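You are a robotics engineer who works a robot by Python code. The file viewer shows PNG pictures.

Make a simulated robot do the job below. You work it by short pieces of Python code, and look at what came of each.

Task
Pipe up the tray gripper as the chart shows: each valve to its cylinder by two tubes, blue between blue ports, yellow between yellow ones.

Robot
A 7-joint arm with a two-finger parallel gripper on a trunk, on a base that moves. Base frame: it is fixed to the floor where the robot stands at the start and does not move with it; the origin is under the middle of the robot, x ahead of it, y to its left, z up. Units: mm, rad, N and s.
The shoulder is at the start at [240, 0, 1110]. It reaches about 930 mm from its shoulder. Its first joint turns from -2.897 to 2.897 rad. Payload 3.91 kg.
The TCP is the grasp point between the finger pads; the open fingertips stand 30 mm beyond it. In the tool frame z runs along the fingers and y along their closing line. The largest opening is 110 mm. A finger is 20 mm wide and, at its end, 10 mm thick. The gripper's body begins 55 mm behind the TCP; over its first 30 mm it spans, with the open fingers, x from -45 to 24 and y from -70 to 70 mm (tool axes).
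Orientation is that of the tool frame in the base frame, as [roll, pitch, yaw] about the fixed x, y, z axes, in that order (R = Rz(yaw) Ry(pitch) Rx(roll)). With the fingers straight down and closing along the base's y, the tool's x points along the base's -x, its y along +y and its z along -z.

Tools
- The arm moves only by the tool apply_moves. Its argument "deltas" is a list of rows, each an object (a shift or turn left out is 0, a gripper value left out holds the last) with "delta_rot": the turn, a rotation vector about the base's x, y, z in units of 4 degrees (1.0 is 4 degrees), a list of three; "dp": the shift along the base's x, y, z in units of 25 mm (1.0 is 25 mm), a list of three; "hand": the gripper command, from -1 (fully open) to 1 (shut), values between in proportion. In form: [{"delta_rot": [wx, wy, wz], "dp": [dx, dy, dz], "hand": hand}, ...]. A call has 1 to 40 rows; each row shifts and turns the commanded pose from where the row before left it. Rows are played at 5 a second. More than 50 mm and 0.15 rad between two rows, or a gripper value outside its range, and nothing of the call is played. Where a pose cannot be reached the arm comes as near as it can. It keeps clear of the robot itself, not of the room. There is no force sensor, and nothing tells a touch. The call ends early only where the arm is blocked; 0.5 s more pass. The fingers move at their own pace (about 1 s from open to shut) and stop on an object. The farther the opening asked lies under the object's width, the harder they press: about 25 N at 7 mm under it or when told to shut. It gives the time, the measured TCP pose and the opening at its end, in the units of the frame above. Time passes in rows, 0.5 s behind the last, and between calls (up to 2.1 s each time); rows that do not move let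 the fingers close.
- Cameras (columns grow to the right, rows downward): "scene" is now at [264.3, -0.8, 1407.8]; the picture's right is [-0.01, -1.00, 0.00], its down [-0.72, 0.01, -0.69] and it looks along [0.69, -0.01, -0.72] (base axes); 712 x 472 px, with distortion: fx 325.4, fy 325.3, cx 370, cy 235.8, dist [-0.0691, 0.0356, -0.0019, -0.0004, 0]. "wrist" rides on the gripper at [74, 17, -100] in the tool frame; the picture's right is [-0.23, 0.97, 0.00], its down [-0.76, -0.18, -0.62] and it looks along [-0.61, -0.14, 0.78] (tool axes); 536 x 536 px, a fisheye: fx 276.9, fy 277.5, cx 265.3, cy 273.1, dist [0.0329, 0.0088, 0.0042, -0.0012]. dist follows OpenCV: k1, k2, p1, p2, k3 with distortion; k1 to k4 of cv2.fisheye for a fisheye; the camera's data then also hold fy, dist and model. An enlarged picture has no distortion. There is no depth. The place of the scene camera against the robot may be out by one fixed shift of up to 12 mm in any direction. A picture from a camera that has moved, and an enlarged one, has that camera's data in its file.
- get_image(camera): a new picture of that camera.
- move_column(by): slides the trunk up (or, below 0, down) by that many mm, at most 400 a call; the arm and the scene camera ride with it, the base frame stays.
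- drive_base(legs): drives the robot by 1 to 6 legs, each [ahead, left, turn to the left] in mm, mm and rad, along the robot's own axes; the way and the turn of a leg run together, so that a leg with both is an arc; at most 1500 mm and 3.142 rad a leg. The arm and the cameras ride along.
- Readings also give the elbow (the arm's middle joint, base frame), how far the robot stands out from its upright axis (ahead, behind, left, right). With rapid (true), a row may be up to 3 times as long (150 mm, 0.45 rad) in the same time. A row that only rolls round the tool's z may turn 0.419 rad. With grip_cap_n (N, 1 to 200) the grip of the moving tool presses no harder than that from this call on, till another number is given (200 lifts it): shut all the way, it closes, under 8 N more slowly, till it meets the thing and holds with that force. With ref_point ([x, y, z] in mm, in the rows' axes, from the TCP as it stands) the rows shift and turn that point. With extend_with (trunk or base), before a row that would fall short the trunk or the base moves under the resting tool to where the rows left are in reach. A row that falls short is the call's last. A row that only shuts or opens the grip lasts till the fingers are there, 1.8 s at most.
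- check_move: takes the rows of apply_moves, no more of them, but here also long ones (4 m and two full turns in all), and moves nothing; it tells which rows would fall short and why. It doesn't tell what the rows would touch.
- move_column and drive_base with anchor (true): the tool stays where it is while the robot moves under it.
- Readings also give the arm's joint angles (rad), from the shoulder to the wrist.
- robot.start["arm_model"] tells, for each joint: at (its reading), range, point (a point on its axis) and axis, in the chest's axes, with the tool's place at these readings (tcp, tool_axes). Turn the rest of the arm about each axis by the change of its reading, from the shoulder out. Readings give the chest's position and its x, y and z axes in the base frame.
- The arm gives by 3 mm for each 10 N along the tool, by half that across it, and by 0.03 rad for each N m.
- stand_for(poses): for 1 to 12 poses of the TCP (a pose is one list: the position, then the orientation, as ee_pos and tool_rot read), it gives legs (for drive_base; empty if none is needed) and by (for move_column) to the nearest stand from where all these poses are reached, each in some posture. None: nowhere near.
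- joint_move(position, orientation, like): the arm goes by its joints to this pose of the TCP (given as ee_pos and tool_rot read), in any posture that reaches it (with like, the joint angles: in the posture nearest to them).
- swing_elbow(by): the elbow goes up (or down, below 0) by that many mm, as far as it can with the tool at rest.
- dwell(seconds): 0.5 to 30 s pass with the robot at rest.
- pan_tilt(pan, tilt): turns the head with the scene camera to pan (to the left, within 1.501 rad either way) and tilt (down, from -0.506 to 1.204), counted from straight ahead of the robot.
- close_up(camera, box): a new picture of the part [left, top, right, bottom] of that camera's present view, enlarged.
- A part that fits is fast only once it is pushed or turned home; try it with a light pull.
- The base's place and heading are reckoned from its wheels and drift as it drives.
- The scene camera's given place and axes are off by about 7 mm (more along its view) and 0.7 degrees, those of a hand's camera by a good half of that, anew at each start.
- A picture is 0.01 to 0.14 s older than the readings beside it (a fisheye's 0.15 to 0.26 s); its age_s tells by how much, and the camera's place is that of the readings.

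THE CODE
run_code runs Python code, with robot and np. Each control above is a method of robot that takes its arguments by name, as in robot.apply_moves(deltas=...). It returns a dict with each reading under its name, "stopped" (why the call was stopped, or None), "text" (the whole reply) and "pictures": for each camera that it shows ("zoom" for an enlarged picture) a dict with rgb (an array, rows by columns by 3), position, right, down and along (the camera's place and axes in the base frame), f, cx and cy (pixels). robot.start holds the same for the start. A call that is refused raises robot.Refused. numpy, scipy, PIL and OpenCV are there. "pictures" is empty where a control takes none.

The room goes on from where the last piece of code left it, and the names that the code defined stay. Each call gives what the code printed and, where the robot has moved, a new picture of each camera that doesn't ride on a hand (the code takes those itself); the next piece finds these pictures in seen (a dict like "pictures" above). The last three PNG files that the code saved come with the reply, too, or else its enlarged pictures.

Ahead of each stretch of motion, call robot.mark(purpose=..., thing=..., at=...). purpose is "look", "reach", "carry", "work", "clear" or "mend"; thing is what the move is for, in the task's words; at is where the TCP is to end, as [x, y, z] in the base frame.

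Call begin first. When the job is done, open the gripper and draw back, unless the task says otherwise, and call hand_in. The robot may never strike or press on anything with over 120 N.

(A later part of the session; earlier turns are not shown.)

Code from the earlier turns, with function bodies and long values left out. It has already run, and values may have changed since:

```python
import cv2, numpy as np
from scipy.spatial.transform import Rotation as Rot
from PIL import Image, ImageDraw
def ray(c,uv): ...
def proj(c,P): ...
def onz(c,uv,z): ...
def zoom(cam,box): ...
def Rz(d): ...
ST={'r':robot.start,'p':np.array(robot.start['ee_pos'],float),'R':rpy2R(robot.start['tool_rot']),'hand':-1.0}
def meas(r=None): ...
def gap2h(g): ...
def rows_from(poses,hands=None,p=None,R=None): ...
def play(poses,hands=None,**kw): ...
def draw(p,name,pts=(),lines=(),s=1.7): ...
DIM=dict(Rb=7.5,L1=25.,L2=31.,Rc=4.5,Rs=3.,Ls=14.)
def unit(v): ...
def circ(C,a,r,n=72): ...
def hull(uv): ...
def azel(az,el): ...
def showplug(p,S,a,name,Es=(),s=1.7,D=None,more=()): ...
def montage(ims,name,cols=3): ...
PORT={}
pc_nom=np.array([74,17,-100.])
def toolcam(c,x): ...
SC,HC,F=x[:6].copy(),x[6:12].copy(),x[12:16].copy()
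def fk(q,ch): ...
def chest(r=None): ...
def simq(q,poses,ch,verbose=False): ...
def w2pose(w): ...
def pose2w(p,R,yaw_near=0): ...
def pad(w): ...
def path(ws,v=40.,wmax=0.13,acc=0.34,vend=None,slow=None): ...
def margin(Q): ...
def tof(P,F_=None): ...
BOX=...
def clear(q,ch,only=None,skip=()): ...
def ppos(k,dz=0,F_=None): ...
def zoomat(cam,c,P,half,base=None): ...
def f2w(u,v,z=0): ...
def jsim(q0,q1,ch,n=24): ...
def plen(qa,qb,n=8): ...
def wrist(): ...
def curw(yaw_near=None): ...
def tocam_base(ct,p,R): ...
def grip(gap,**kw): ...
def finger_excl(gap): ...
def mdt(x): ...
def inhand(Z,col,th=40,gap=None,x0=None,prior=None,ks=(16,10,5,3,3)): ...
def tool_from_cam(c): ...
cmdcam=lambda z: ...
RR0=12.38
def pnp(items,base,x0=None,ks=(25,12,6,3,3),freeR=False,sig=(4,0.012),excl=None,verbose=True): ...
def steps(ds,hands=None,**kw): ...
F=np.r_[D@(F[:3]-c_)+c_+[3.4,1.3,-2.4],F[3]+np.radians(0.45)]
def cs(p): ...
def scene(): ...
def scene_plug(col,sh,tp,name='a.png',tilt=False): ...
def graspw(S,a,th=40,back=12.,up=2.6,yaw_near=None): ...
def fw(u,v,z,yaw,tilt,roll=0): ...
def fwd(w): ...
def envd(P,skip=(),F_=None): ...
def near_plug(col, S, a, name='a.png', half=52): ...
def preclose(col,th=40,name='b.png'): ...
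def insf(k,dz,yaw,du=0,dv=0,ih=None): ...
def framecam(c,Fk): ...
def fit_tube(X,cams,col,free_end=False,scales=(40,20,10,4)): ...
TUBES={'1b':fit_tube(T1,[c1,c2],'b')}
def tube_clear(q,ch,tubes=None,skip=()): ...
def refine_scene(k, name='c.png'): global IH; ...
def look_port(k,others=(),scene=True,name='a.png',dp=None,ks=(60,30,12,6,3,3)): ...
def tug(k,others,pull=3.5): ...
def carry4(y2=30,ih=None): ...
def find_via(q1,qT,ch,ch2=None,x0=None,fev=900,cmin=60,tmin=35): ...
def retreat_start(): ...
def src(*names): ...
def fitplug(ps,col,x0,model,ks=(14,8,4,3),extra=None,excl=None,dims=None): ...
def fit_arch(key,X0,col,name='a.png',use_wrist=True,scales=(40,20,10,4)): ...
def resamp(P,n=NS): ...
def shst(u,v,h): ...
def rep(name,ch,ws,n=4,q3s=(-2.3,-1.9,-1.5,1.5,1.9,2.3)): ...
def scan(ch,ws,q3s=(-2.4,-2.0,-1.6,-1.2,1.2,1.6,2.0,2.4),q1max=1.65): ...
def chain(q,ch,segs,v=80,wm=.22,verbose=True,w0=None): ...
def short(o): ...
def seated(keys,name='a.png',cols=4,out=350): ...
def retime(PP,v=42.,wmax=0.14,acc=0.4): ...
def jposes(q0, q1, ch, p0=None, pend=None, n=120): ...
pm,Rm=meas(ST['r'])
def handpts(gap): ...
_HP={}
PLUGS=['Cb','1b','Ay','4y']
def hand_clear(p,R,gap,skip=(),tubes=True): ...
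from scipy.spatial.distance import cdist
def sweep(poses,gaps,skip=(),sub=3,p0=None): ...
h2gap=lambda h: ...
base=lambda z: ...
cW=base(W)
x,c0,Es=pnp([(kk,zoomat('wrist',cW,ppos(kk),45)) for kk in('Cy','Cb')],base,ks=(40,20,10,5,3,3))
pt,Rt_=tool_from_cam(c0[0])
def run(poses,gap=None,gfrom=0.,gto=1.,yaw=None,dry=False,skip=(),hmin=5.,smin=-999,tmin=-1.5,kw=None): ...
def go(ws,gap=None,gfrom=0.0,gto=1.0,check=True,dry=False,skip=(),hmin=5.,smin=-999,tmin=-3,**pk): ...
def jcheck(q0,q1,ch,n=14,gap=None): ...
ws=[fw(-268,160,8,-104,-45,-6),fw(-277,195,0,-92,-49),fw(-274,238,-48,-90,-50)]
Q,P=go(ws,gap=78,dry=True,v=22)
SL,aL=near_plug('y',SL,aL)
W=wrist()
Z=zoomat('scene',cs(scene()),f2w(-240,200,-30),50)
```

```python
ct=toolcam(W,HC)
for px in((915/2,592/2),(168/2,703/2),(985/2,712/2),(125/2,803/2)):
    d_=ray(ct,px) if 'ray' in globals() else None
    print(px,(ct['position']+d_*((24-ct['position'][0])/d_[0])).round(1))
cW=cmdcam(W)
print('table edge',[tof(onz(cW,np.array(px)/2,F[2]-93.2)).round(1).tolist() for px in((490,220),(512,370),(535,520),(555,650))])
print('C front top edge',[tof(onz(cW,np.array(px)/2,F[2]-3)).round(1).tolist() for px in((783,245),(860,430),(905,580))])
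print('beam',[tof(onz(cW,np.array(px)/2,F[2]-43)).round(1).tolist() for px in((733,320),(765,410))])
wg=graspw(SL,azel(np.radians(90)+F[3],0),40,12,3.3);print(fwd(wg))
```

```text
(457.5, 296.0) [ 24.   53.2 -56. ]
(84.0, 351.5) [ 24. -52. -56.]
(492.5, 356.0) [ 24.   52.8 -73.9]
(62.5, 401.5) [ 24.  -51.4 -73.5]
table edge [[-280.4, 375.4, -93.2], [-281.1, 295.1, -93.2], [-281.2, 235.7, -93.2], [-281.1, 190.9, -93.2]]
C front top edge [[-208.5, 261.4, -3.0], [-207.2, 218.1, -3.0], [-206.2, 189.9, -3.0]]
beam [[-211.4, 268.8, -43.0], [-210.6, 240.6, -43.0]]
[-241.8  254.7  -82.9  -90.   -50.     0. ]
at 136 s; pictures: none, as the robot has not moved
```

```python
BOX['fbeam'][0]=-210.5;BOX['pC'][0]=-211;BOX['table'][0]=-281
wg=fw(-266.5,255,-82.9,-94,-50)
robot.mark(purpose='reach',thing='left plug of the yellow tube at the front edge',at=[float(v) for v in w2pose(pad(wg))[0]])
r=go([wg],gap=72,gto=.4,v=12,hmin=4)
S2,a2=near_plug('y',SL,aL);print('tips',fwd(curw()),'plug z',tof(S2)[2])
W=wrist();Image.fromarray(W['rgb']).resize((1072,1072),Image.LANCZOS).save('b.png')
```

```text
rows 7 | sim err 0.1 marg [1.51 1.17 0.95 0.5  1.43 0.62 1.99] end [ 1.35  0.95 -1.62  2.07 -1.43  1.31 -0.99] 
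  hand (4.1, 'finger', 'fbeam', 5) table 1.4 tubes (62, 'cam', '1b', 6) | arm 33 ('flange', 'C') tubes (59, 'body', '1b') | every row is in reach
t 137.7 pos [597.4, 162.8, 876.5] rot [-3.133, -0.874, 1.624] gap 72.2 q [1.346, 0.937, -1.611, 2.058, -1.426, 1.333, -0.998] elbow [304.2, -177.0, 940.6] chest [111.3, 101.5, 1151.3] stopped None
   err [-0.885  0.485  0.013] [0.061 0.32  0.84 ]
plug [620.456 199.821 854.01 ] az 96.6 el 0.5 e 0.20 n 321 frame [-242.  267.  -86.]
tips [-266.5  255.   -82.9  -94.   -50.     0. ] plug z -86.09399933017835
at 138 s; pictures: scene, a.png, b.png
```

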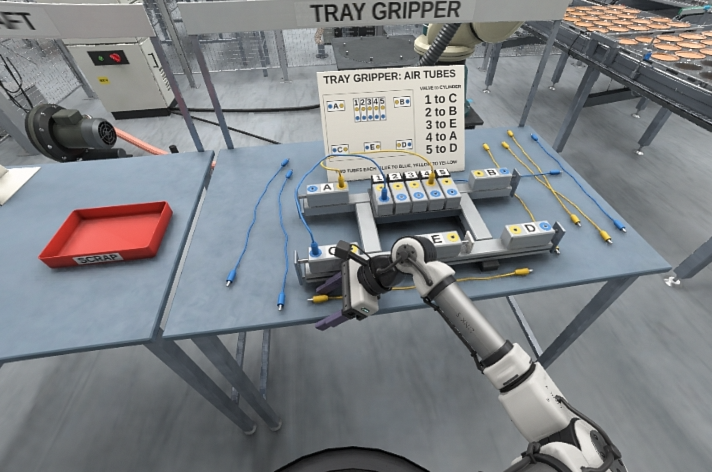

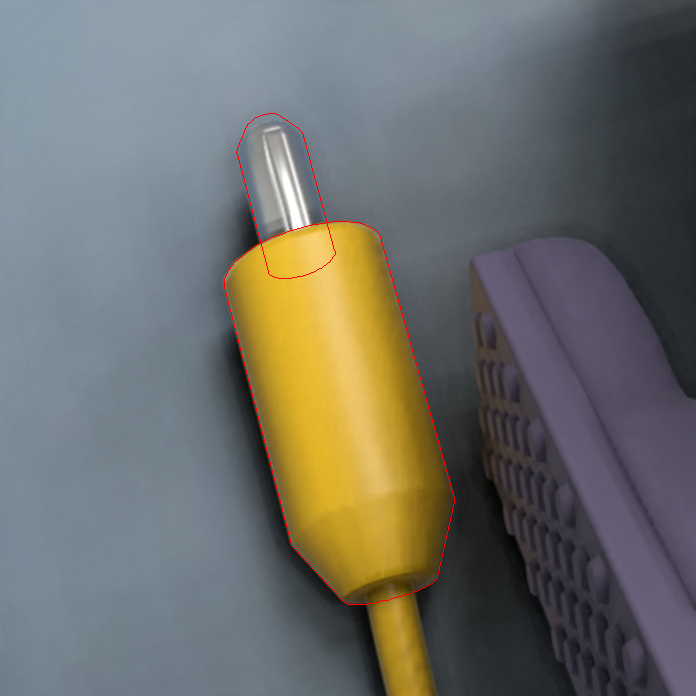

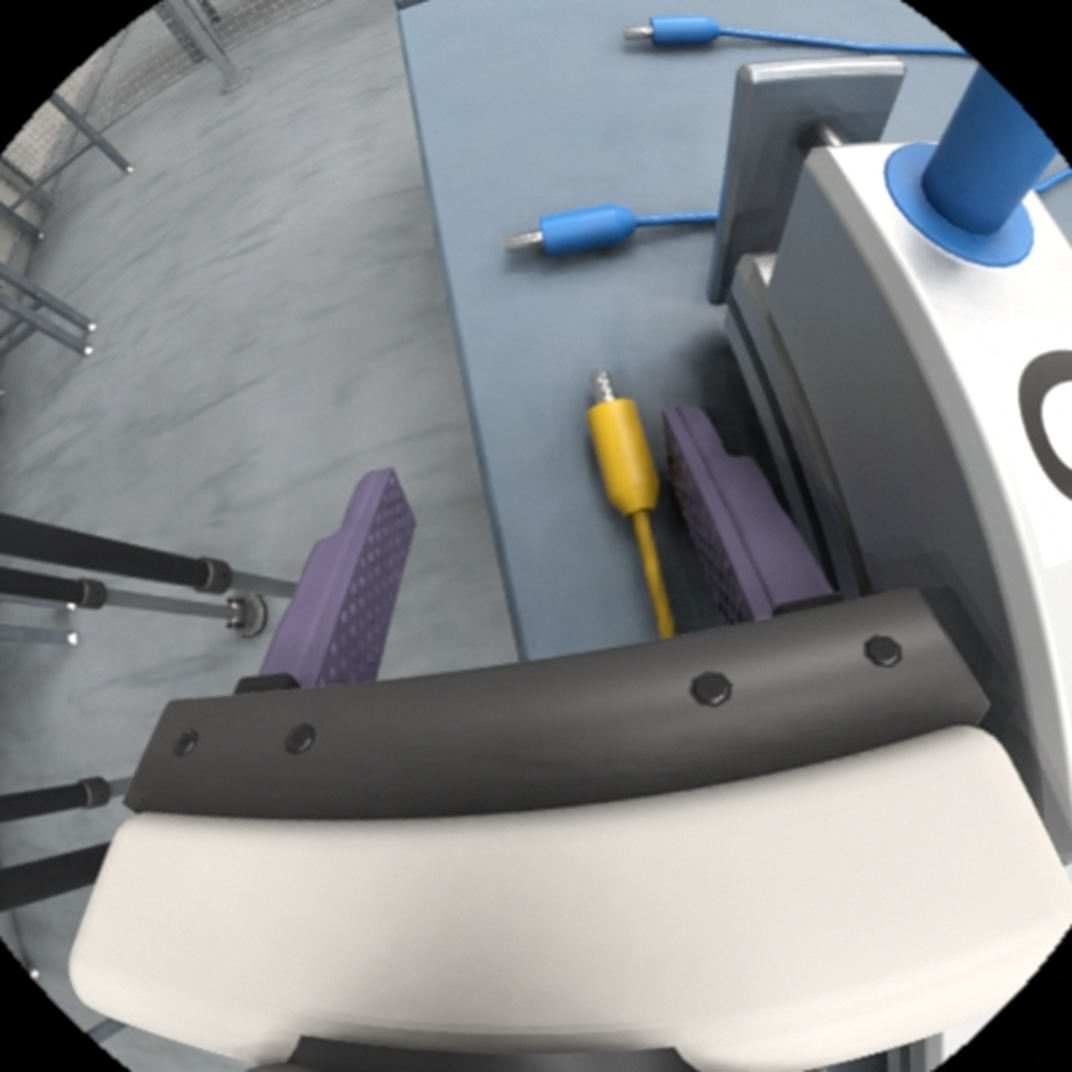

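```python
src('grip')
r=grip(24)
x=preclose('y',th=40,name='a.png')
W=wrist();Image.fromarray(W['rgb']).resize((1072,1072),Image.LANCZOS).save('b.png')
```

```text
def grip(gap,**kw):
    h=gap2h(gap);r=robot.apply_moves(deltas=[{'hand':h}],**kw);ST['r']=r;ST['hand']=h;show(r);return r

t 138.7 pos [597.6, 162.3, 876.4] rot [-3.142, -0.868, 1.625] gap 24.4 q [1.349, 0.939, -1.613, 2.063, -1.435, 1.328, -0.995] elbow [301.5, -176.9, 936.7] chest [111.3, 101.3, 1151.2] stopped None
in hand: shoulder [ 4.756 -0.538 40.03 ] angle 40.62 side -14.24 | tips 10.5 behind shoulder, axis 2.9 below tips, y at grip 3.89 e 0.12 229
at 139 s; pictures: scene, a.png, b.png
```

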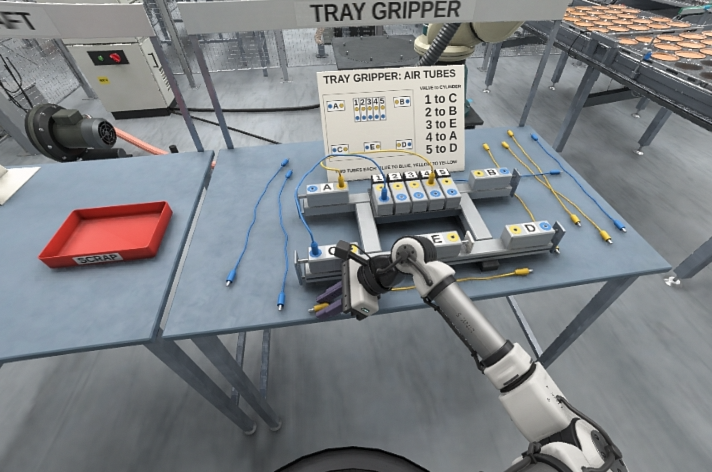

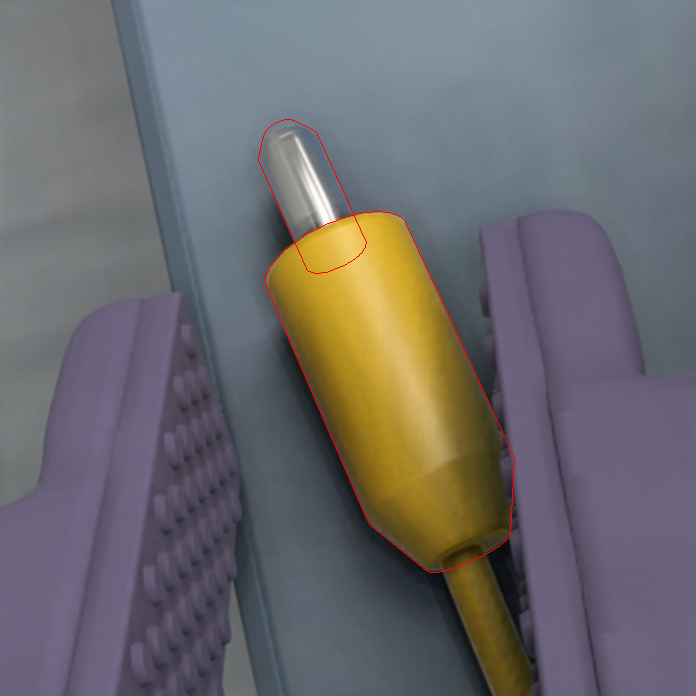

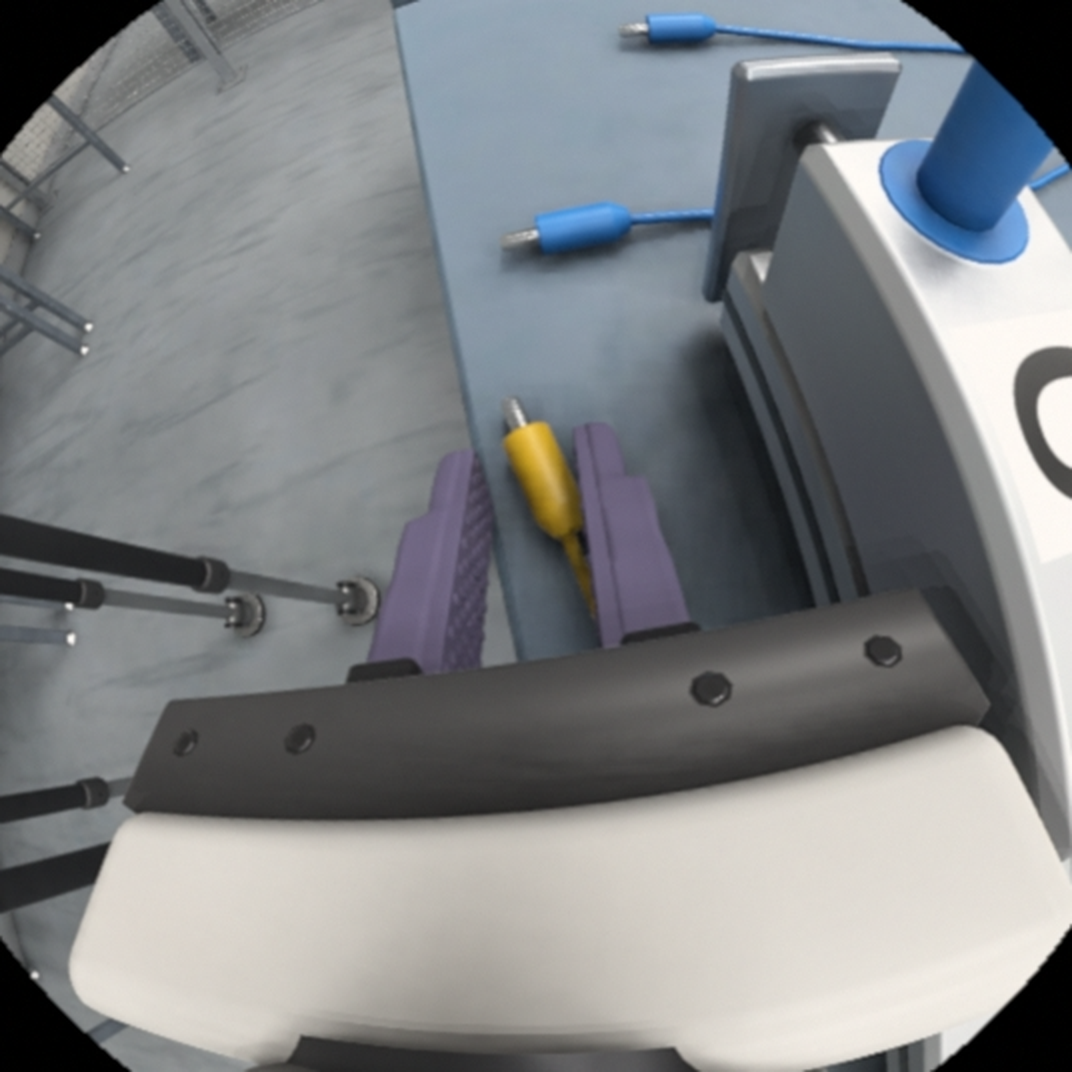

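```python
xp=x.copy();r=grip(0)
Zh=zoom('wrist',[210,180,320,290]);x0=xp.copy();x0[1]=-1;x0[4]=-0.05
x,E,c=inhand(Zh,'y',x0=x0,ks=(30,18,10,6,3,3),prior=lambda x:np.array([(x[3]-xp[3])/np.radians(1.5),(np.linalg.norm(x[:3]-pc_nom)-np.linalg.norm(xp[:3]-pc_nom))/.8]));showplug(c,*mdt(x),'b.png',s=1.3);IH=x
```

```text
t 139.5 pos [597.8, 162.6, 876.4] rot [-3.132, -0.869, 1.616] gap 12.8 q [1.347, 0.939, -1.613, 2.059, -1.431, 1.33, -0.991] elbow [301.5, -176.9, 936.7] chest [111.4, 101.5, 1151.2] stopped None
in hand: shoulder [ 5.151 -0.507 39.708] angle 41.71 side -1.55 | tips 10.7 behind shoulder, axis 2.6 below tips, y at grip -0.02 e 0.65 163
at 140 s; pictures: scene, b.png
```

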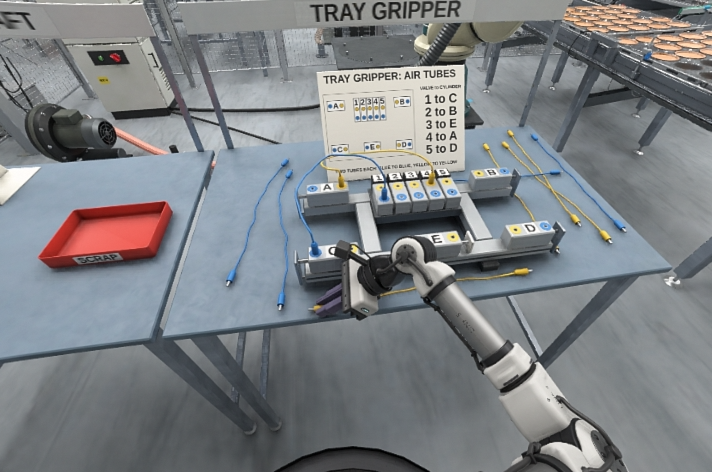

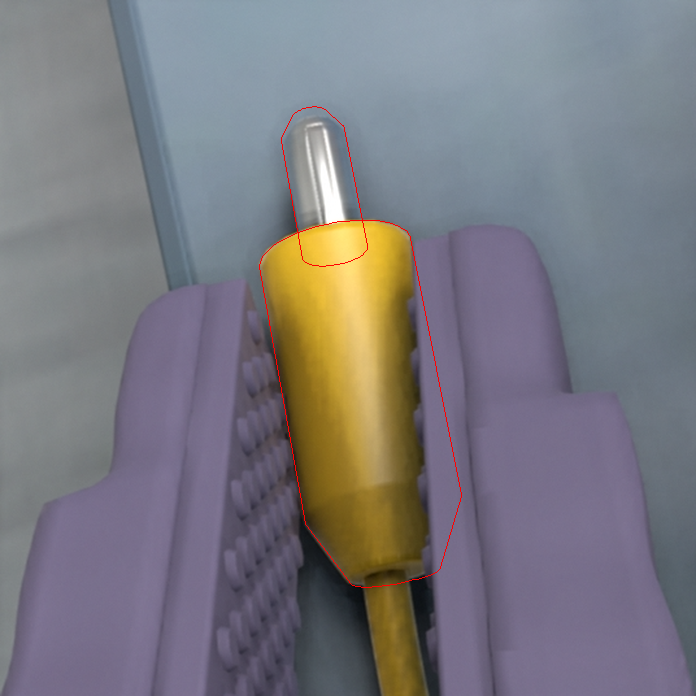

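```python
BOX['f1']=[-224,-209,104,141,-93,-72];BOX['f2']=[-224,-209,-141,-104,-93,-72]
def plug_clear(poses,ih=None):
    S,a=mdt(IH if ih is None else ih);X=np.array([S+t*a for t in(11,5,-5,-15,-25)]);rr=np.array([3,3,7,7,7]);best=(999,)
    for i,(p,R) in enumerate(poses):
        D,ks=envd(X@R.T+p,('table','table2'));D=D-rr[:,None];best=min(best,(round(D.min(),1),ks[D.min(0).argmin()],i));Y=tof(X@R.T+p)
        for k in PLUGS:
            d=np.c_[np.hypot(*(Y[:,:2]-np.array(PORT[k],float)).T)-7,Y[:,2]-31];best=min(best,(round((np.linalg.norm(np.maximum(d,0),axis=1)-rr).min(),1),'plug '+k,i))
    return best
IH[4]=-0.012
ws=[fw(-272,250,-55,-93,-48),fw(-275,228,0,-85,-28),fw(-258,203,45,-65,5),insf('Cy',45,-45,-20,4),insf('Cy',26,-35)]
Q,P=go(ws,v=28,wmax=.11,slow=(0,1,.4),dry=True);print(plug_clear(P))
print(hand_clear(*w2pose(pad(insf('Cy',-1,-35))),28,skip=('C',)))
for i in range(0,len(P),3): print(fwd(pose2w(*P[i],-60)).round().astype(int),Q[i].round(2))
```

```text
rows 23 | sim err 0.0 marg [1.51 0.33 0.89 0.22 0.72 0.18 1.87] end [ 0.86  1.81 -1.67  2.34 -2.14  1.61 -1.13] 
  hand (7.2, 'body', 'fbeam', 0) table 3.5 tubes (41, 'finger', '1b', 22) | arm 36 ('flange', 'C') tubes (41, 'finger', '1b') | every row is in reach
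(np.float64(12.0), 'C', 22)
((23.4, 'finger', 'plug Cb'), 94.7, (28, 'finger', '1b'))
[-268  254  -77  -94  -50    0] [ 1.35  0.95 -1.6   2.08 -1.43  1.33 -0.98]
[-274  238  -22  -90  -39    0] [ 1.24  1.13 -1.47  2.13 -1.38  1.44 -0.85]
[-275  223   11  -82  -22    0] [ 1.1   1.34 -1.39  2.15 -1.39  1.58 -0.8 ]
[-266  210   36  -72   -6    0] [ 0.98  1.51 -1.37  2.15 -1.43  1.7  -0.85]
[-254  200   47  -62   10    0] [ 0.9   1.64 -1.41  2.19 -1.56  1.77 -0.91]
[-238  194   53  -56   28    0] [ 0.81  1.76 -1.51  2.27 -1.77  1.82 -0.88]
[-211  186   56  -45   42    1] [ 0.79  1.83 -1.62  2.33 -2.02  1.77 -0.97]
[-193  182   40  -36   42    1] [ 0.85  1.82 -1.66  2.34 -2.12  1.64 -1.11]
at 140 s; pictures: scene
```

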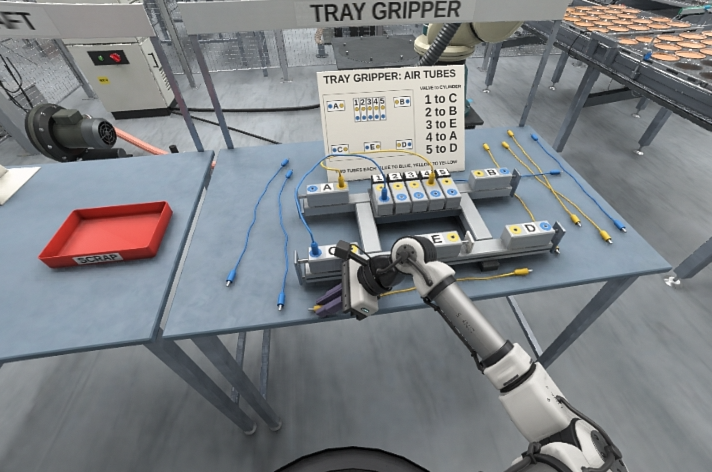

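```python
robot.mark(purpose='carry',thing='yellow tube plug to cylinder C yellow port',at=[float(v) for v in w2pose(pad(ws[-1]))[0]])
r=go(ws,v=28,wmax=.11,slow=(0,1,.4))
def recheck(col,name='b.png'):
    Zh=zoom('wrist',[210,180,320,290]);x,E,c=inhand(Zh,col,x0=IH,ks=(8,4,3,3),prior=lambda x:np.array([(x[3]-IH[3])/np.radians(2),(np.linalg.norm(x[:3]-pc_nom)-np.linalg.norm(IH[:3]-pc_nom))/.5]));showplug(c,*mdt(x),name,s=1.3,Es=E[::6]);return x
x=recheck('y')
ST['off']=np.zeros(3)
d,tip,Zh=look_port('Cy',('Eb','1y','2b','2y'))
```

```text
rows 23 | sim err 0.0 marg [1.51 0.33 0.89 0.22 0.72 0.18 1.87] end [ 0.86  1.81 -1.67  2.34 -2.14  1.61 -1.13] 
  hand (7.2, 'body', 'fbeam', 0) table 3.5 tubes (41, 'finger', '1b', 22) | arm 36 ('flange', 'C') tubes (41, 'finger', '1b') | every row is in reach
t 144.5 pos [662.0, 130.1, 998.5] rot [3.14, 0.738, 2.639] gap 12.7 q [0.833, 1.911, -1.721, 2.344, -2.101, 1.55, -1.077] elbow [462.6, -136.8, 1263.2] chest [110.9, 101.0, 1149.3] stopped None
   err [-1.44  -0.063 -0.679] [-0.82  -0.21  -0.324]
in hand: shoulder [ 4.953 -0.507 39.797] angle 39.85 side -1.04 | tips 10.7 behind shoulder, axis 2.5 below tips, y at grip -0.18 e 0.22 103
pnp [ 3.129 -3.563 -5.244 -0.011 -0.02  -0.004] [('Cy', 111, 0.35), ('Eb', 111, 0.59), ('1y', 67, 0.38), ('2b', 0, None), ('2y', 0, None)]
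shoulder - port [-4.049  3.318 25.056] tip [-4.033  3.171 11.563] | tool - commanded [-3.86   4.086 -1.093]
at 145 s; pictures: scene, b.png, a.png
```

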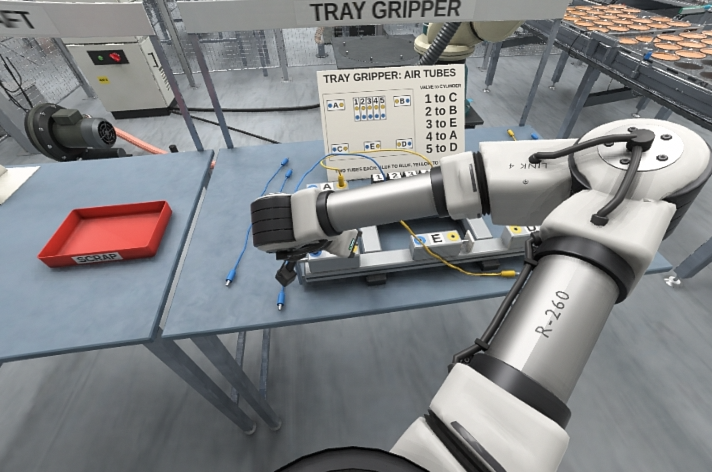

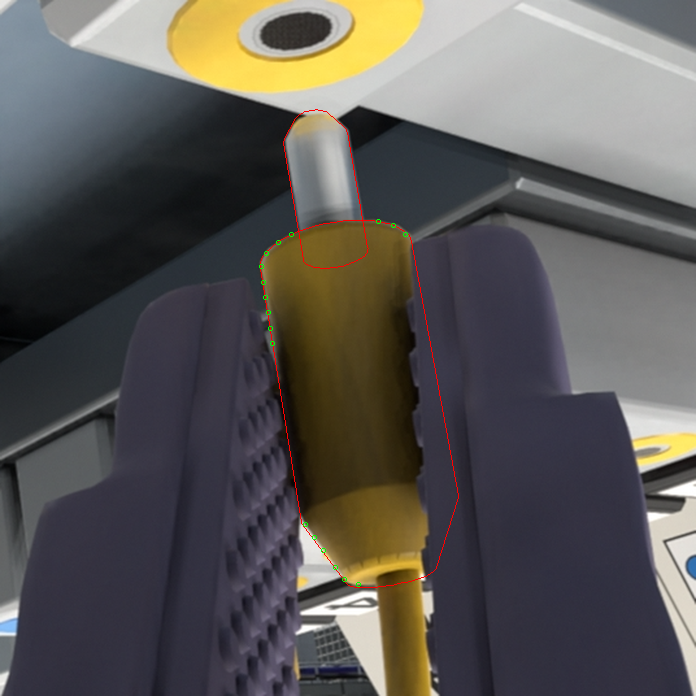

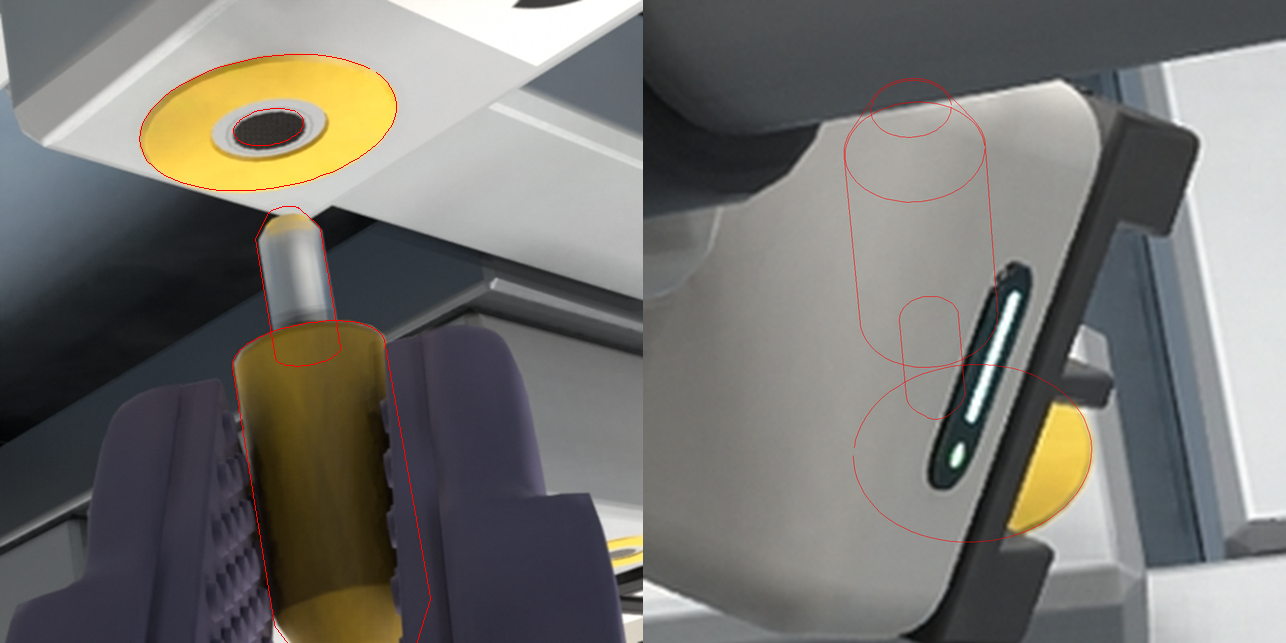

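```python
def seat_h(k,name='a.png',h0=0.):
    # height of the plug's shoulder over the port, from the hand camera
    pt,Rt_=ST['tool'];P0=ppos(k);Z=zoom('wrist',[222,200,312,290]);c=tocam_base(toolcam(Z,HC),pt,Rt_);gap=ST['r']['finger_gap']
    md=lambda x:(P0+[x[1],x[2],x[0]],unit([x[3],x[4],-1.]));ex=lambda p:finger_excl(gap)(toolcam(Z,HC))+[(hull(proj(p,circ(P0,[0,0,1],RR0)))[1],6)]
    x,E,e=fitplug([c],k[1],[h0,0,0,0,0],md,ks=(30,16,8,4,3),excl=ex,extra=lambda x:np.r_[x[1:3]/.15,x[3:]/.02])
    c2=dict(c);c2['rgb']=(255*(Z['rgb']/255.)**0.6).astype(np.uint8)
    im=showplug(c2,P0,np.array([0,0,-1.]),name,Es=E[0][::8],more=[proj(c,circ(P0,[0,0,1],RR0))],s=1.3)
    print('plug stands %.2f over the port (e %.2f n %d)'%(x[0],e,len(E[0])));return x[0],len(E[0])
def push(k,d,tip,others,over=12.,what=None):
    global IH
    off=ST['lastoff'].copy();h=d[2];ST['off0']=off;pt,Rt_=ST['tool'];St,at=mdt(IH);b=Rt_@at;rv=np.cross(b,[0,0,-1.])
    if np.linalg.norm(rv)<np.radians(.7): rv=rv*0;lat=-(d[:2]+tip[:2])/2
    else: lat=-d[:2]
    robot.mark(purpose='work',thing=what or ('plug into port '+k),at=[float(v) for v in ST['p']+[lat[0],lat[1],-h]])
    a=max(h-DIM['Ls']-3,2.);rest=h-a;S0=ST['p']+ST['R']@St;P=[]
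    fr=[(.8,a*.45),(1,a)] if a>4 else [(1,a)]
    for f,dz in fr+[(1,a+4),(1,a+4+(rest-4)/2),(1,h),(1,h+over*.45),(1,h+over*.8),(1,h+over)]:
        R=Rot.from_rotvec(rv*f).as_matrix()@ST['R'];P.append((S0+[lat[0]*f,lat[1]*f,-dz]-R@St,R))
    H,Tb,So=sweep(P[:-3],13,skip=(k[0] if k[0] in 'ABCDE' else 'valves',));print('tilt fix %.1f'%np.degrees(np.linalg.norm(rv)),'hand',H,So);assert H[0]>2
    r=play(P)
    d1,_,_=look_port(k,others,scene=False,name='a.png',dp=off+[0,0,over])
    hh,n=seat_h(k,'a.png',h0=max(d1[2],0))
    slip=hh-d1[2]
    if slip>0.8 and n>20: print('slid %.1f in the grip'%slip);IH=IH.copy();IH[:3]-=slip*mdt(IH)[1]
    else: slip=0
    ST['over']=over-slip;return hh
def pull(k,others,pull=3.5):
    over=ST['over'];robot.mark(purpose='work',thing='light pull on the plug in port '+k,at=[float(v) for v in ST['p']+[0,0,over+pull]])
    r=steps([[0,0,(over+pull)/2]]*2)
    d2,_,_=look_port(k,others,scene=False,name='b.png',dp=ST['off0']-[0,0,pull]);ST['pull']=pull;hh,n=seat_h(k,'b.png')
    ok=abs(hh)<0.9 and d2[2]<1.2;print('HOLDS' if ok else 'CHECK','| pull taken up %.1f mm'%(ST['off0'][2]-ST['lastoff'][2]))
    if ok and k not in PLUGS: PLUGS.append(k)
    return ok
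IH=x.copy();IH[3]=np.radians(40.3);oth=('Eb','1y')
d,tip,Zh=look_port('Cy',oth,scene=False,dp=ST['lastoff'],ks=(12,6,3,3))
hh=push('Cy',d,tip,oth,over=12,what='yellow tube plug into cylinder C yellow port')
if abs(hh)<0.9: pull('Cy',oth)
```

```text
pnp [ 2.5   -1.195 -0.153 -0.011 -0.02  -0.004] [('Cy', 111, 0.31), ('Eb', 110, 0.59), ('1y', 68, 0.33)]
shoulder - port [-3.968  3.33  25.265] tip [-3.706  2.953 11.779] | tool - commanded [-3.958  4.18  -0.943]
tilt fix 2.0 hand (33.7, 'finger', 'plug Cb', 4) (31, 'body', '1b', 4)
t 146.3 pos [664.0, 126.1, 974.5] rot [3.119, 0.729, 2.624] gap 12.7 q [0.829, 1.861, -1.78, 2.332, -2.173, 1.529, -1.061] elbow [464.4, -141.4, 1246.2] chest [110.1, 101.2, 1150.0] stopped None
   err [-4.055  0.2   11.912] [-1.395 -1.3   -0.385]
pnp [ 1.533 -1.199 -0.77  -0.011 -0.014 -0.012] [('Cy', 37, 0.37), ('Eb', 110, 0.43), ('1y', 18, 0.45)]
shoulder - port [-0.787  0.128  0.239] tip [ -0.832   0.043 -13.254] | tool - commanded [-4.712  4.389 11.31 ]
plug stands 0.03 over the port (e 0.22 n 102)
t 147.0 pos [667.5, 126.4, 976.0] rot [3.125, 0.699, 2.628] gap 12.7 q [0.843, 1.869, -1.759, 2.325, -2.129, 1.513, -1.087] elbow [462.2, -143.9, 1248.0] chest [111.8, 100.0, 1150.0] stopped None
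   err [-0.555  0.5   -2.088] [-0.779  0.326 -0.368]
pnp [ 2.131  0.073 -1.098 -0.003 -0.017 -0.017] [('Cy', 38, 0.35), ('Eb', 111, 0.43), ('1y', 18, 0.49)]
shoulder - port [-1.17   0.457  0.536] tip [ -1.336   0.383 -12.956] | tool - commanded [-4.788  4.696 -3.713]
plug stands 0.30 over the port (e 0.25 n 107)
HOLDS | pull taken up 2.8 mm
at 147 s; pictures: scene, a.png, b.png
```

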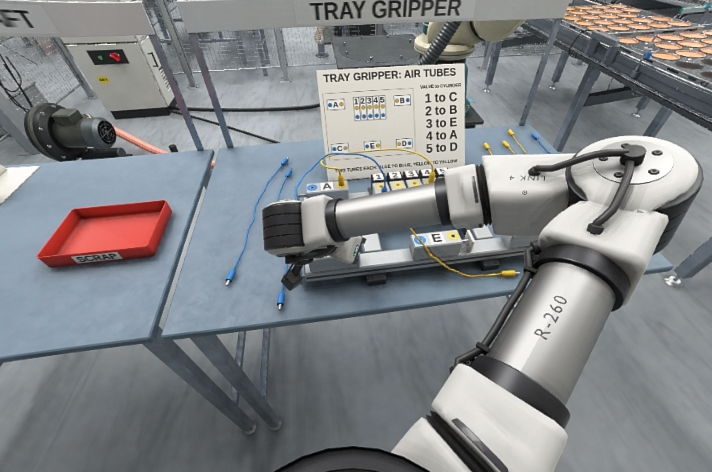

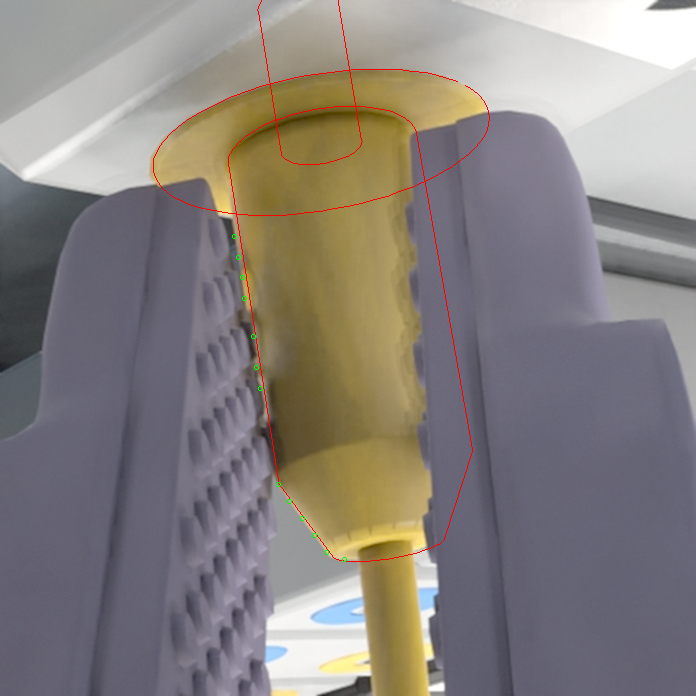

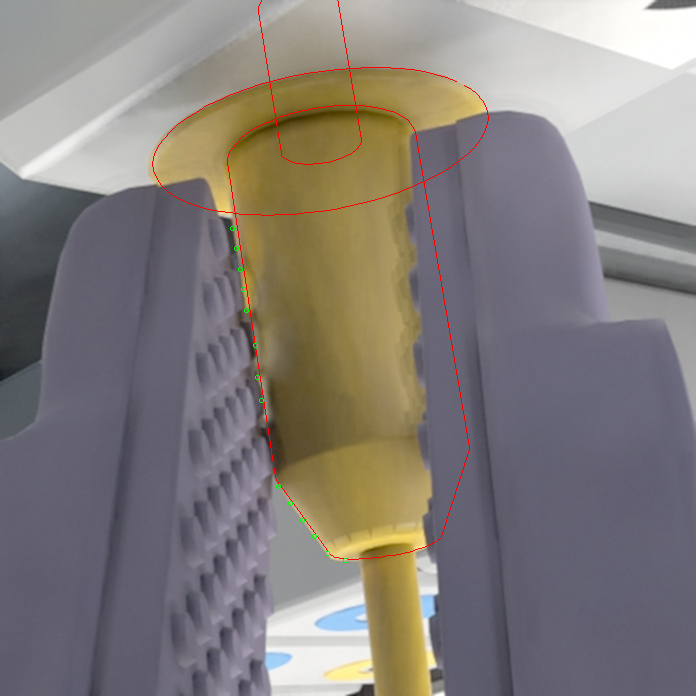

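```python
YS=0.996
SR,aR=scene_plug('y',(514.5,274),(518,274),name='a.png')
Z=zoomat('scene',cs(scene()),f2w(-220,-80,-50),55);Image.fromarray(Z['rgb']).resize((1424,950),Image.LANCZOS).save('b.png')
W=wrist();Image.fromarray(W['rgb']).resize((1072,1072),Image.LANCZOS).save('c.png');Zf=cs(Z)
```

```text
plug [ 669.482 -242.346  853.604] az -90.0 el 0.0 e 0.45 frame [-244. -178.  -86.]
at 147 s; pictures: a.png, b.png, c.png
```

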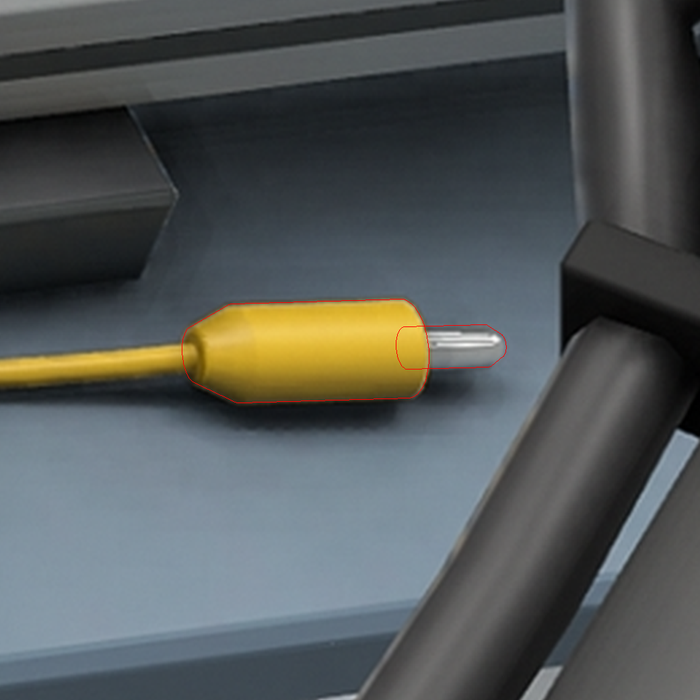

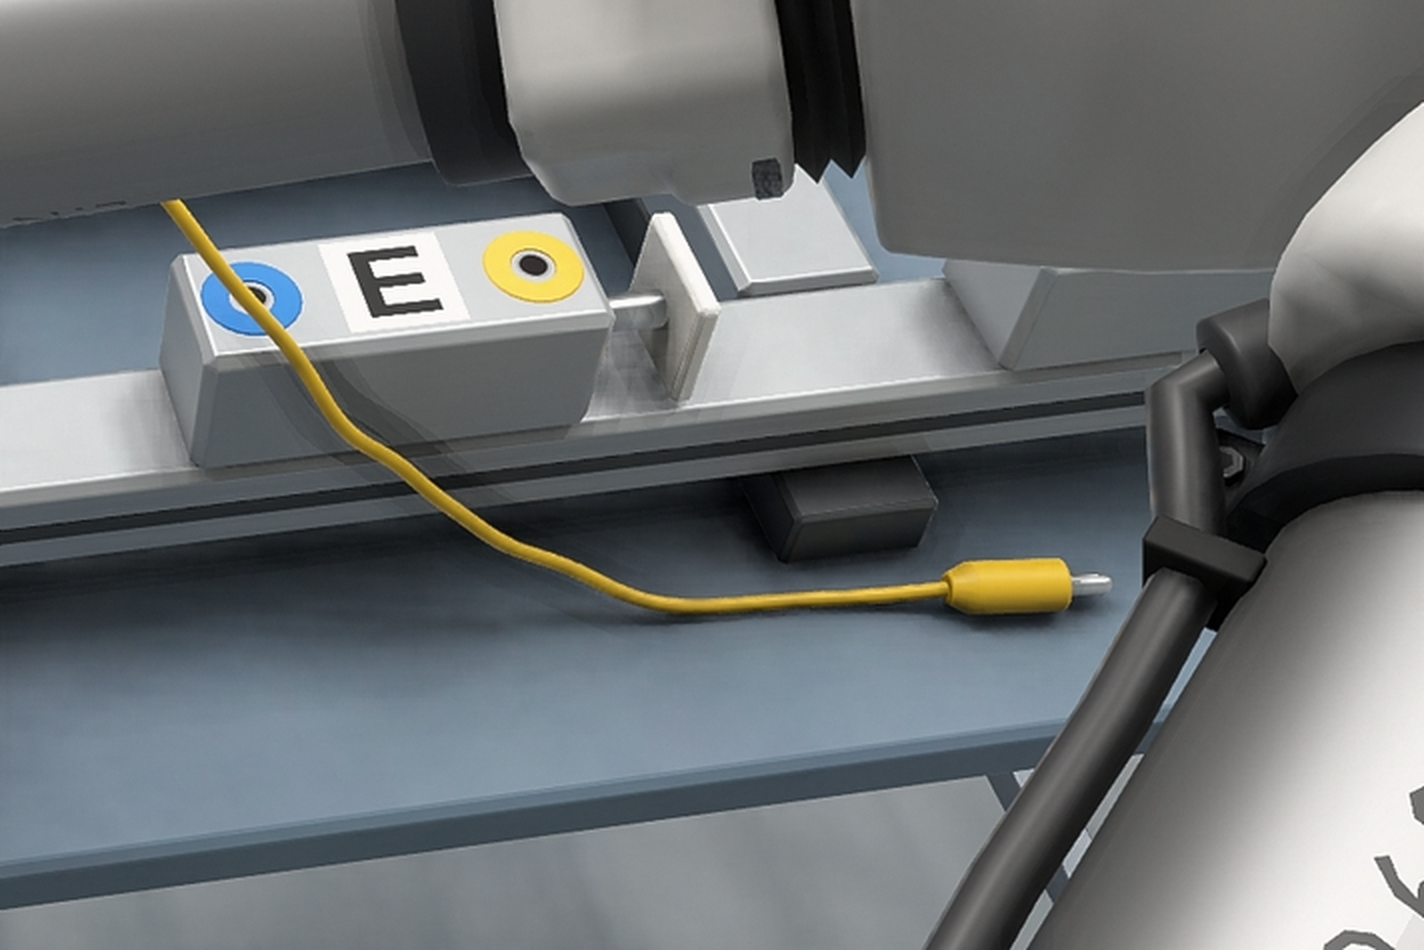

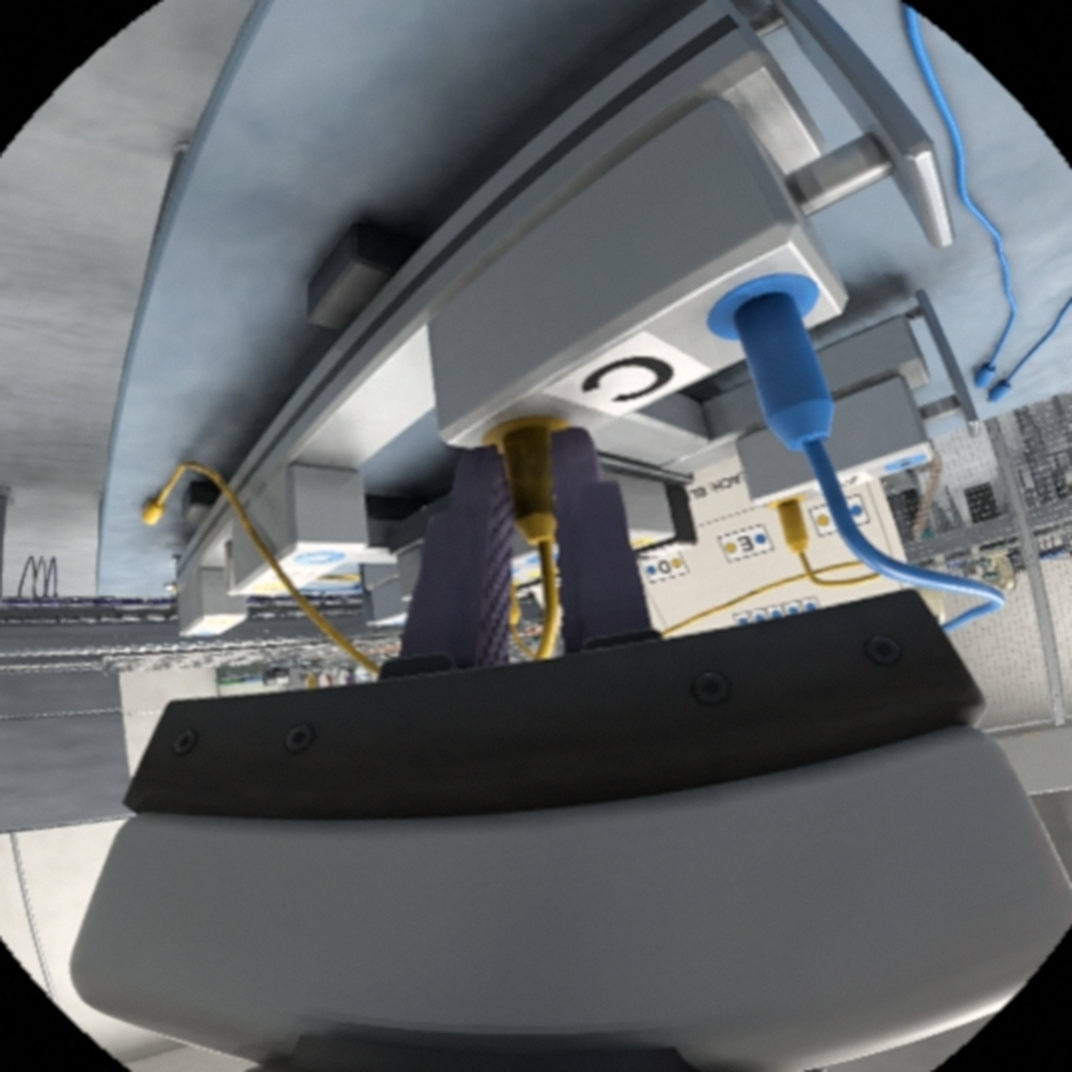

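```python
fo=lambda px,z:tof(onz(Zf,np.array(px)/2.,F[2]+z)).round(1).tolist()
print('foot bottom',fo((785,560),-93.2),fo((918,545),-93.2))
for z in(-70,-74,-78): print('foot top',z,fo((800,520),z),fo((938,503),z))
print('plate bottom',fo((680,398),-42),fo((690,397),-42))
for z in(0,-3,-6,3): print('plate top',z,fo((707,308),z),fo((720,305),z),fo((657,213),z))
print('D corner',fo((1003,367),-42),'E corner',fo((197,465),-42),'edge',fo((300,843),-93.2),fo((1000,742),-93.2))
X0=resamp([[-189,180,30],[-189,172,62],[-192,130,75],[-205,70,35],[-222,10,-35],[-236,-45,-78],[-242,-85,-90],[-241,-148,-87]])
cw=framecam(tocam_base(toolcam(W,HC),*ST['tool']),F);Zw=framecam(Zf,F);X=fit_tube(X0,[Zw,cw],'y',scales=(15,8,4));print(X[::2].round().astype(int).tolist());TUBES['1y']=X
montage([draw(c,None,lines=[proj(c,X)],s=600/c['rgb'].shape[0]) for c in(Zw,cw)],'a.png',2)
```

```text
foot bottom [-220.9, -113.2, -93.2] [-221.5, -150.7, -93.2]
foot top -70 [-225.1, -109.5, -70.0] [-225.2, -147.6, -70.0]
foot top -74 [-222.2, -111.8, -74.0] [-222.3, -150.1, -74.0]
foot top -78 [-219.4, -114.0, -78.0] [-219.5, -152.6, -78.0]
plate bottom [-202.3, -78.8, -42.0] [-202.4, -81.5, -42.0]
plate top 0 [-208.8, -73.4, 0.0] [-208.3, -77.0, 0.0] [-175.5, -73.0, 0.0]
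plate top -3 [-206.3, -75.1, -3.0] [-205.8, -78.7, -3.0] [-172.7, -74.8, -3.0]
plate top -6 [-203.7, -76.9, -6.0] [-203.2, -80.4, -6.0] [-170.0, -76.5, -6.0]
plate top 3 [-211.4, -71.7, 3.0] [-210.9, -75.2, 3.0] [-178.2, -71.3, 3.0]
D corner [-204.8, -166.1, -42.0] E corner [-205.3, 50.1, -42.0] edge [-286.1, 39.1, -93.2] [-284.3, -144.6, -93.2]
[[-189, 180, 30], [-204, 162, 54], [-213, 125, 55], [-202, 87, 49], [-196, 54, 33], [-211, 35, 4], [-218, 11, -25], [-225, -14, -53], [-225, -48, -71], [-247, -79, -69], [-251, -117, -69], [-241, -148, -87]]
at 147 s; pictures: a.png
```

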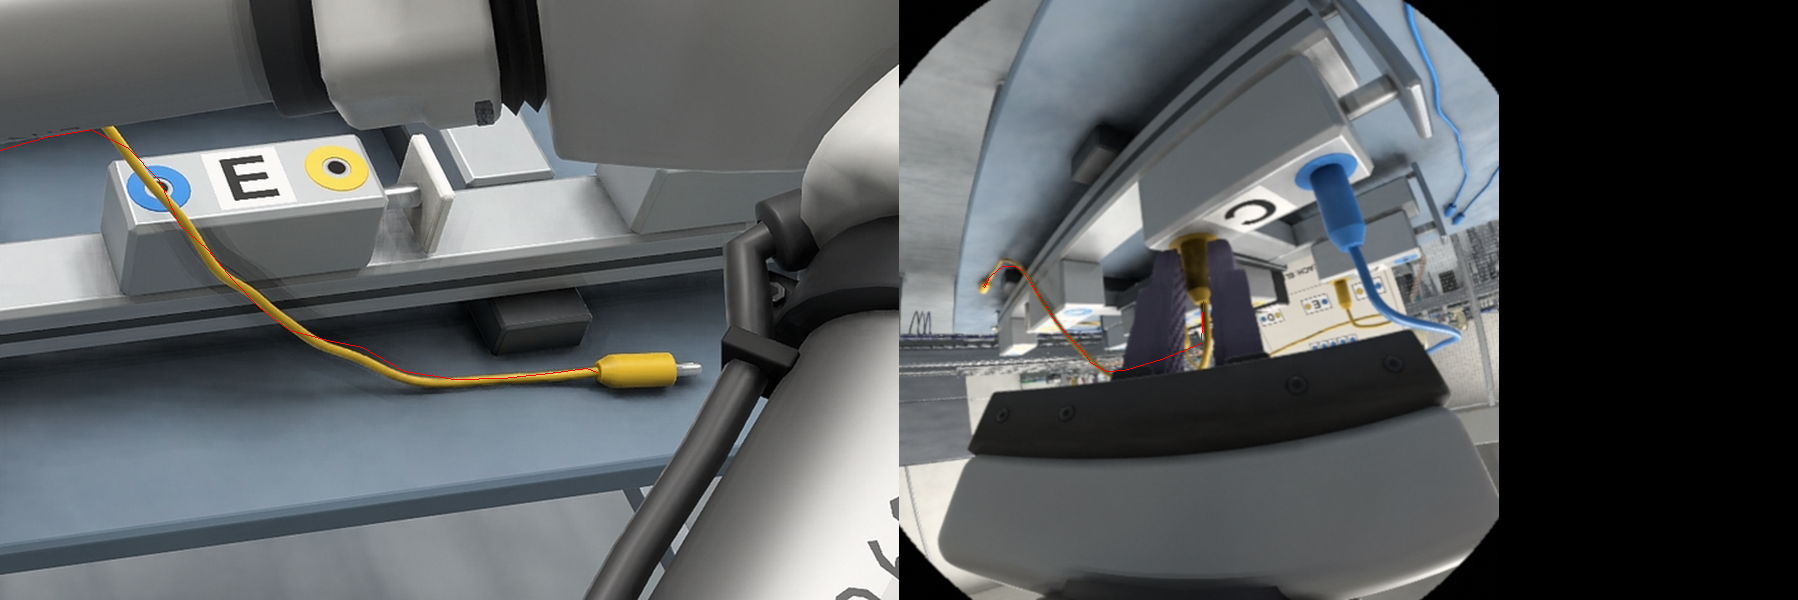

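```python
BOX['f2']=[-222,-209,-151,-113,-93,-75];BOX['f1']=[-222,-209,113,151,-93,-75];BOX['pE']=[-204,-170,-82,-51,-42,-5];BOX['fbeam'][0]=-209;BOX['table'][0]=-283
def offgrasp(S,a,th,off,dyaw,up=3.1,back=12.):
    w=graspw(S,a,th,back,up,yaw_near=90);n=np.array([-a[1],a[0],0]);n*=np.sign(-(n@Rz(np.degrees(F[3]))[:,0]));w[:3]+=off*n;w[3]+=dyaw;return w
for th in(45,50,53,56):
    for off,dy in((0,0),(0,8),(0,12),(4,8),(8,6),(8,10),(12,6),(16,4),(20,3)):
        gap=2*(off+7+4+12*np.tan(np.radians(dy)));w=offgrasp(SR,aR,th,off,dy);h=hand_clear(*w2pose(w),gap,tubes=False)
        if h[0][0]>2: print(th,off,dy,round(gap),h[:2])
```

```text
at 147 s; pictures: none, as the robot has not moved
```

```python
for th in(45,50,55,60):
    for off,dy in((0,0),(0,10),(8,10),(16,8),(20,6)):
        gap=2*(off+7+4+12*np.tan(np.radians(dy)));w=offgrasp(SR,aR,th,off,dy);h=hand_clear(*w2pose(w),gap,tubes=False)
        print(th,off,dy,round(gap),fwd(w)[:5],h[:2])
```

```text
45 0 0 22 [-242.4 -166.2  -84.    83.5  -45. ] ((-11.1, 'body', 'pE'), 0.9)
45 0 10 26 [-242.4 -166.2  -84.    93.5  -45. ] ((-10.6, 'body', 'pE'), 0.9)
45 8 10 42 [-250.4 -165.2  -84.    93.5  -45. ] ((-3.4, 'body', 'pE'), 0.9)
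45 16 8 57 [-258.3 -164.3  -84.    91.5  -45. ] ((-1.8, 'tip', 'f2'), 0.9)
45 20 6 65 [-262.3 -163.9  -84.    89.5  -45. ] ((-2.4, 'tip', 'f2'), 0.9)
50 0 0 22 [-242.4 -166.2  -84.6   83.5  -40. ] ((-3.0, 'body', 'pE'), 0.9)
50 0 10 26 [-242.4 -166.2  -84.6   93.5  -40. ] ((-9.9, 'body', 'pE'), 0.9)
50 8 10 42 [-250.4 -165.2  -84.6   93.5  -40. ] ((-3.4, 'body', 'pE'), 0.9)
50 16 8 57 [-258.3 -164.3  -84.6   91.5  -40. ] ((-1.8, 'tip', 'f2'), 0.9)
50 20 6 65 [-262.3 -163.9  -84.6   89.5  -40. ] ((-2.4, 'tip', 'f2'), 0.9)
55 0 0 22 [-242.4 -166.2  -85.3   83.5  -35. ] ((-0.6, 'tip', 'f2'), 0.9)
55 0 10 26 [-242.4 -166.2  -85.3   93.5  -35. ] ((-2.9, 'body', 'pE'), 0.9)
55 8 10 42 [-250.4 -165.2  -85.3   93.5  -35. ] ((-2.9, 'body', 'pE'), 0.9)
55 16 8 57 [-258.3 -164.3  -85.3   91.5  -35. ] ((-1.8, 'tip', 'f2'), 0.9)
55 20 6 65 [-262.3 -163.9  -85.3   89.5  -35. ] ((-2.4, 'tip', 'f2'), 0.9)
60 0 0 22 [-242.4 -166.2  -86.1   83.5  -30. ] ((0.2, 'tip', 'f2'), 0.9)
60 0 10 26 [-242.4 -166.2  -86.1   93.5  -30. ] ((-1.5, 'tip', 'f2'), 0.9)
60 8 10 42 [-250.4 -165.2  -86.1   93.5  -30. ] ((-1.7, 'tip', 'f2'), 0.9)
60 16 8 57 [-258.3 -164.3  -86.1   91.5  -30. ] ((-1.8, 'tip', 'f2'), 0.9)
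60 20 6 65 [-262.3 -163.9  -86.1   89.5  -30. ] ((-2.0, 'tip', 'f2'), 0.9)
at 147 s; pictures: none, as the robot has not moved
```

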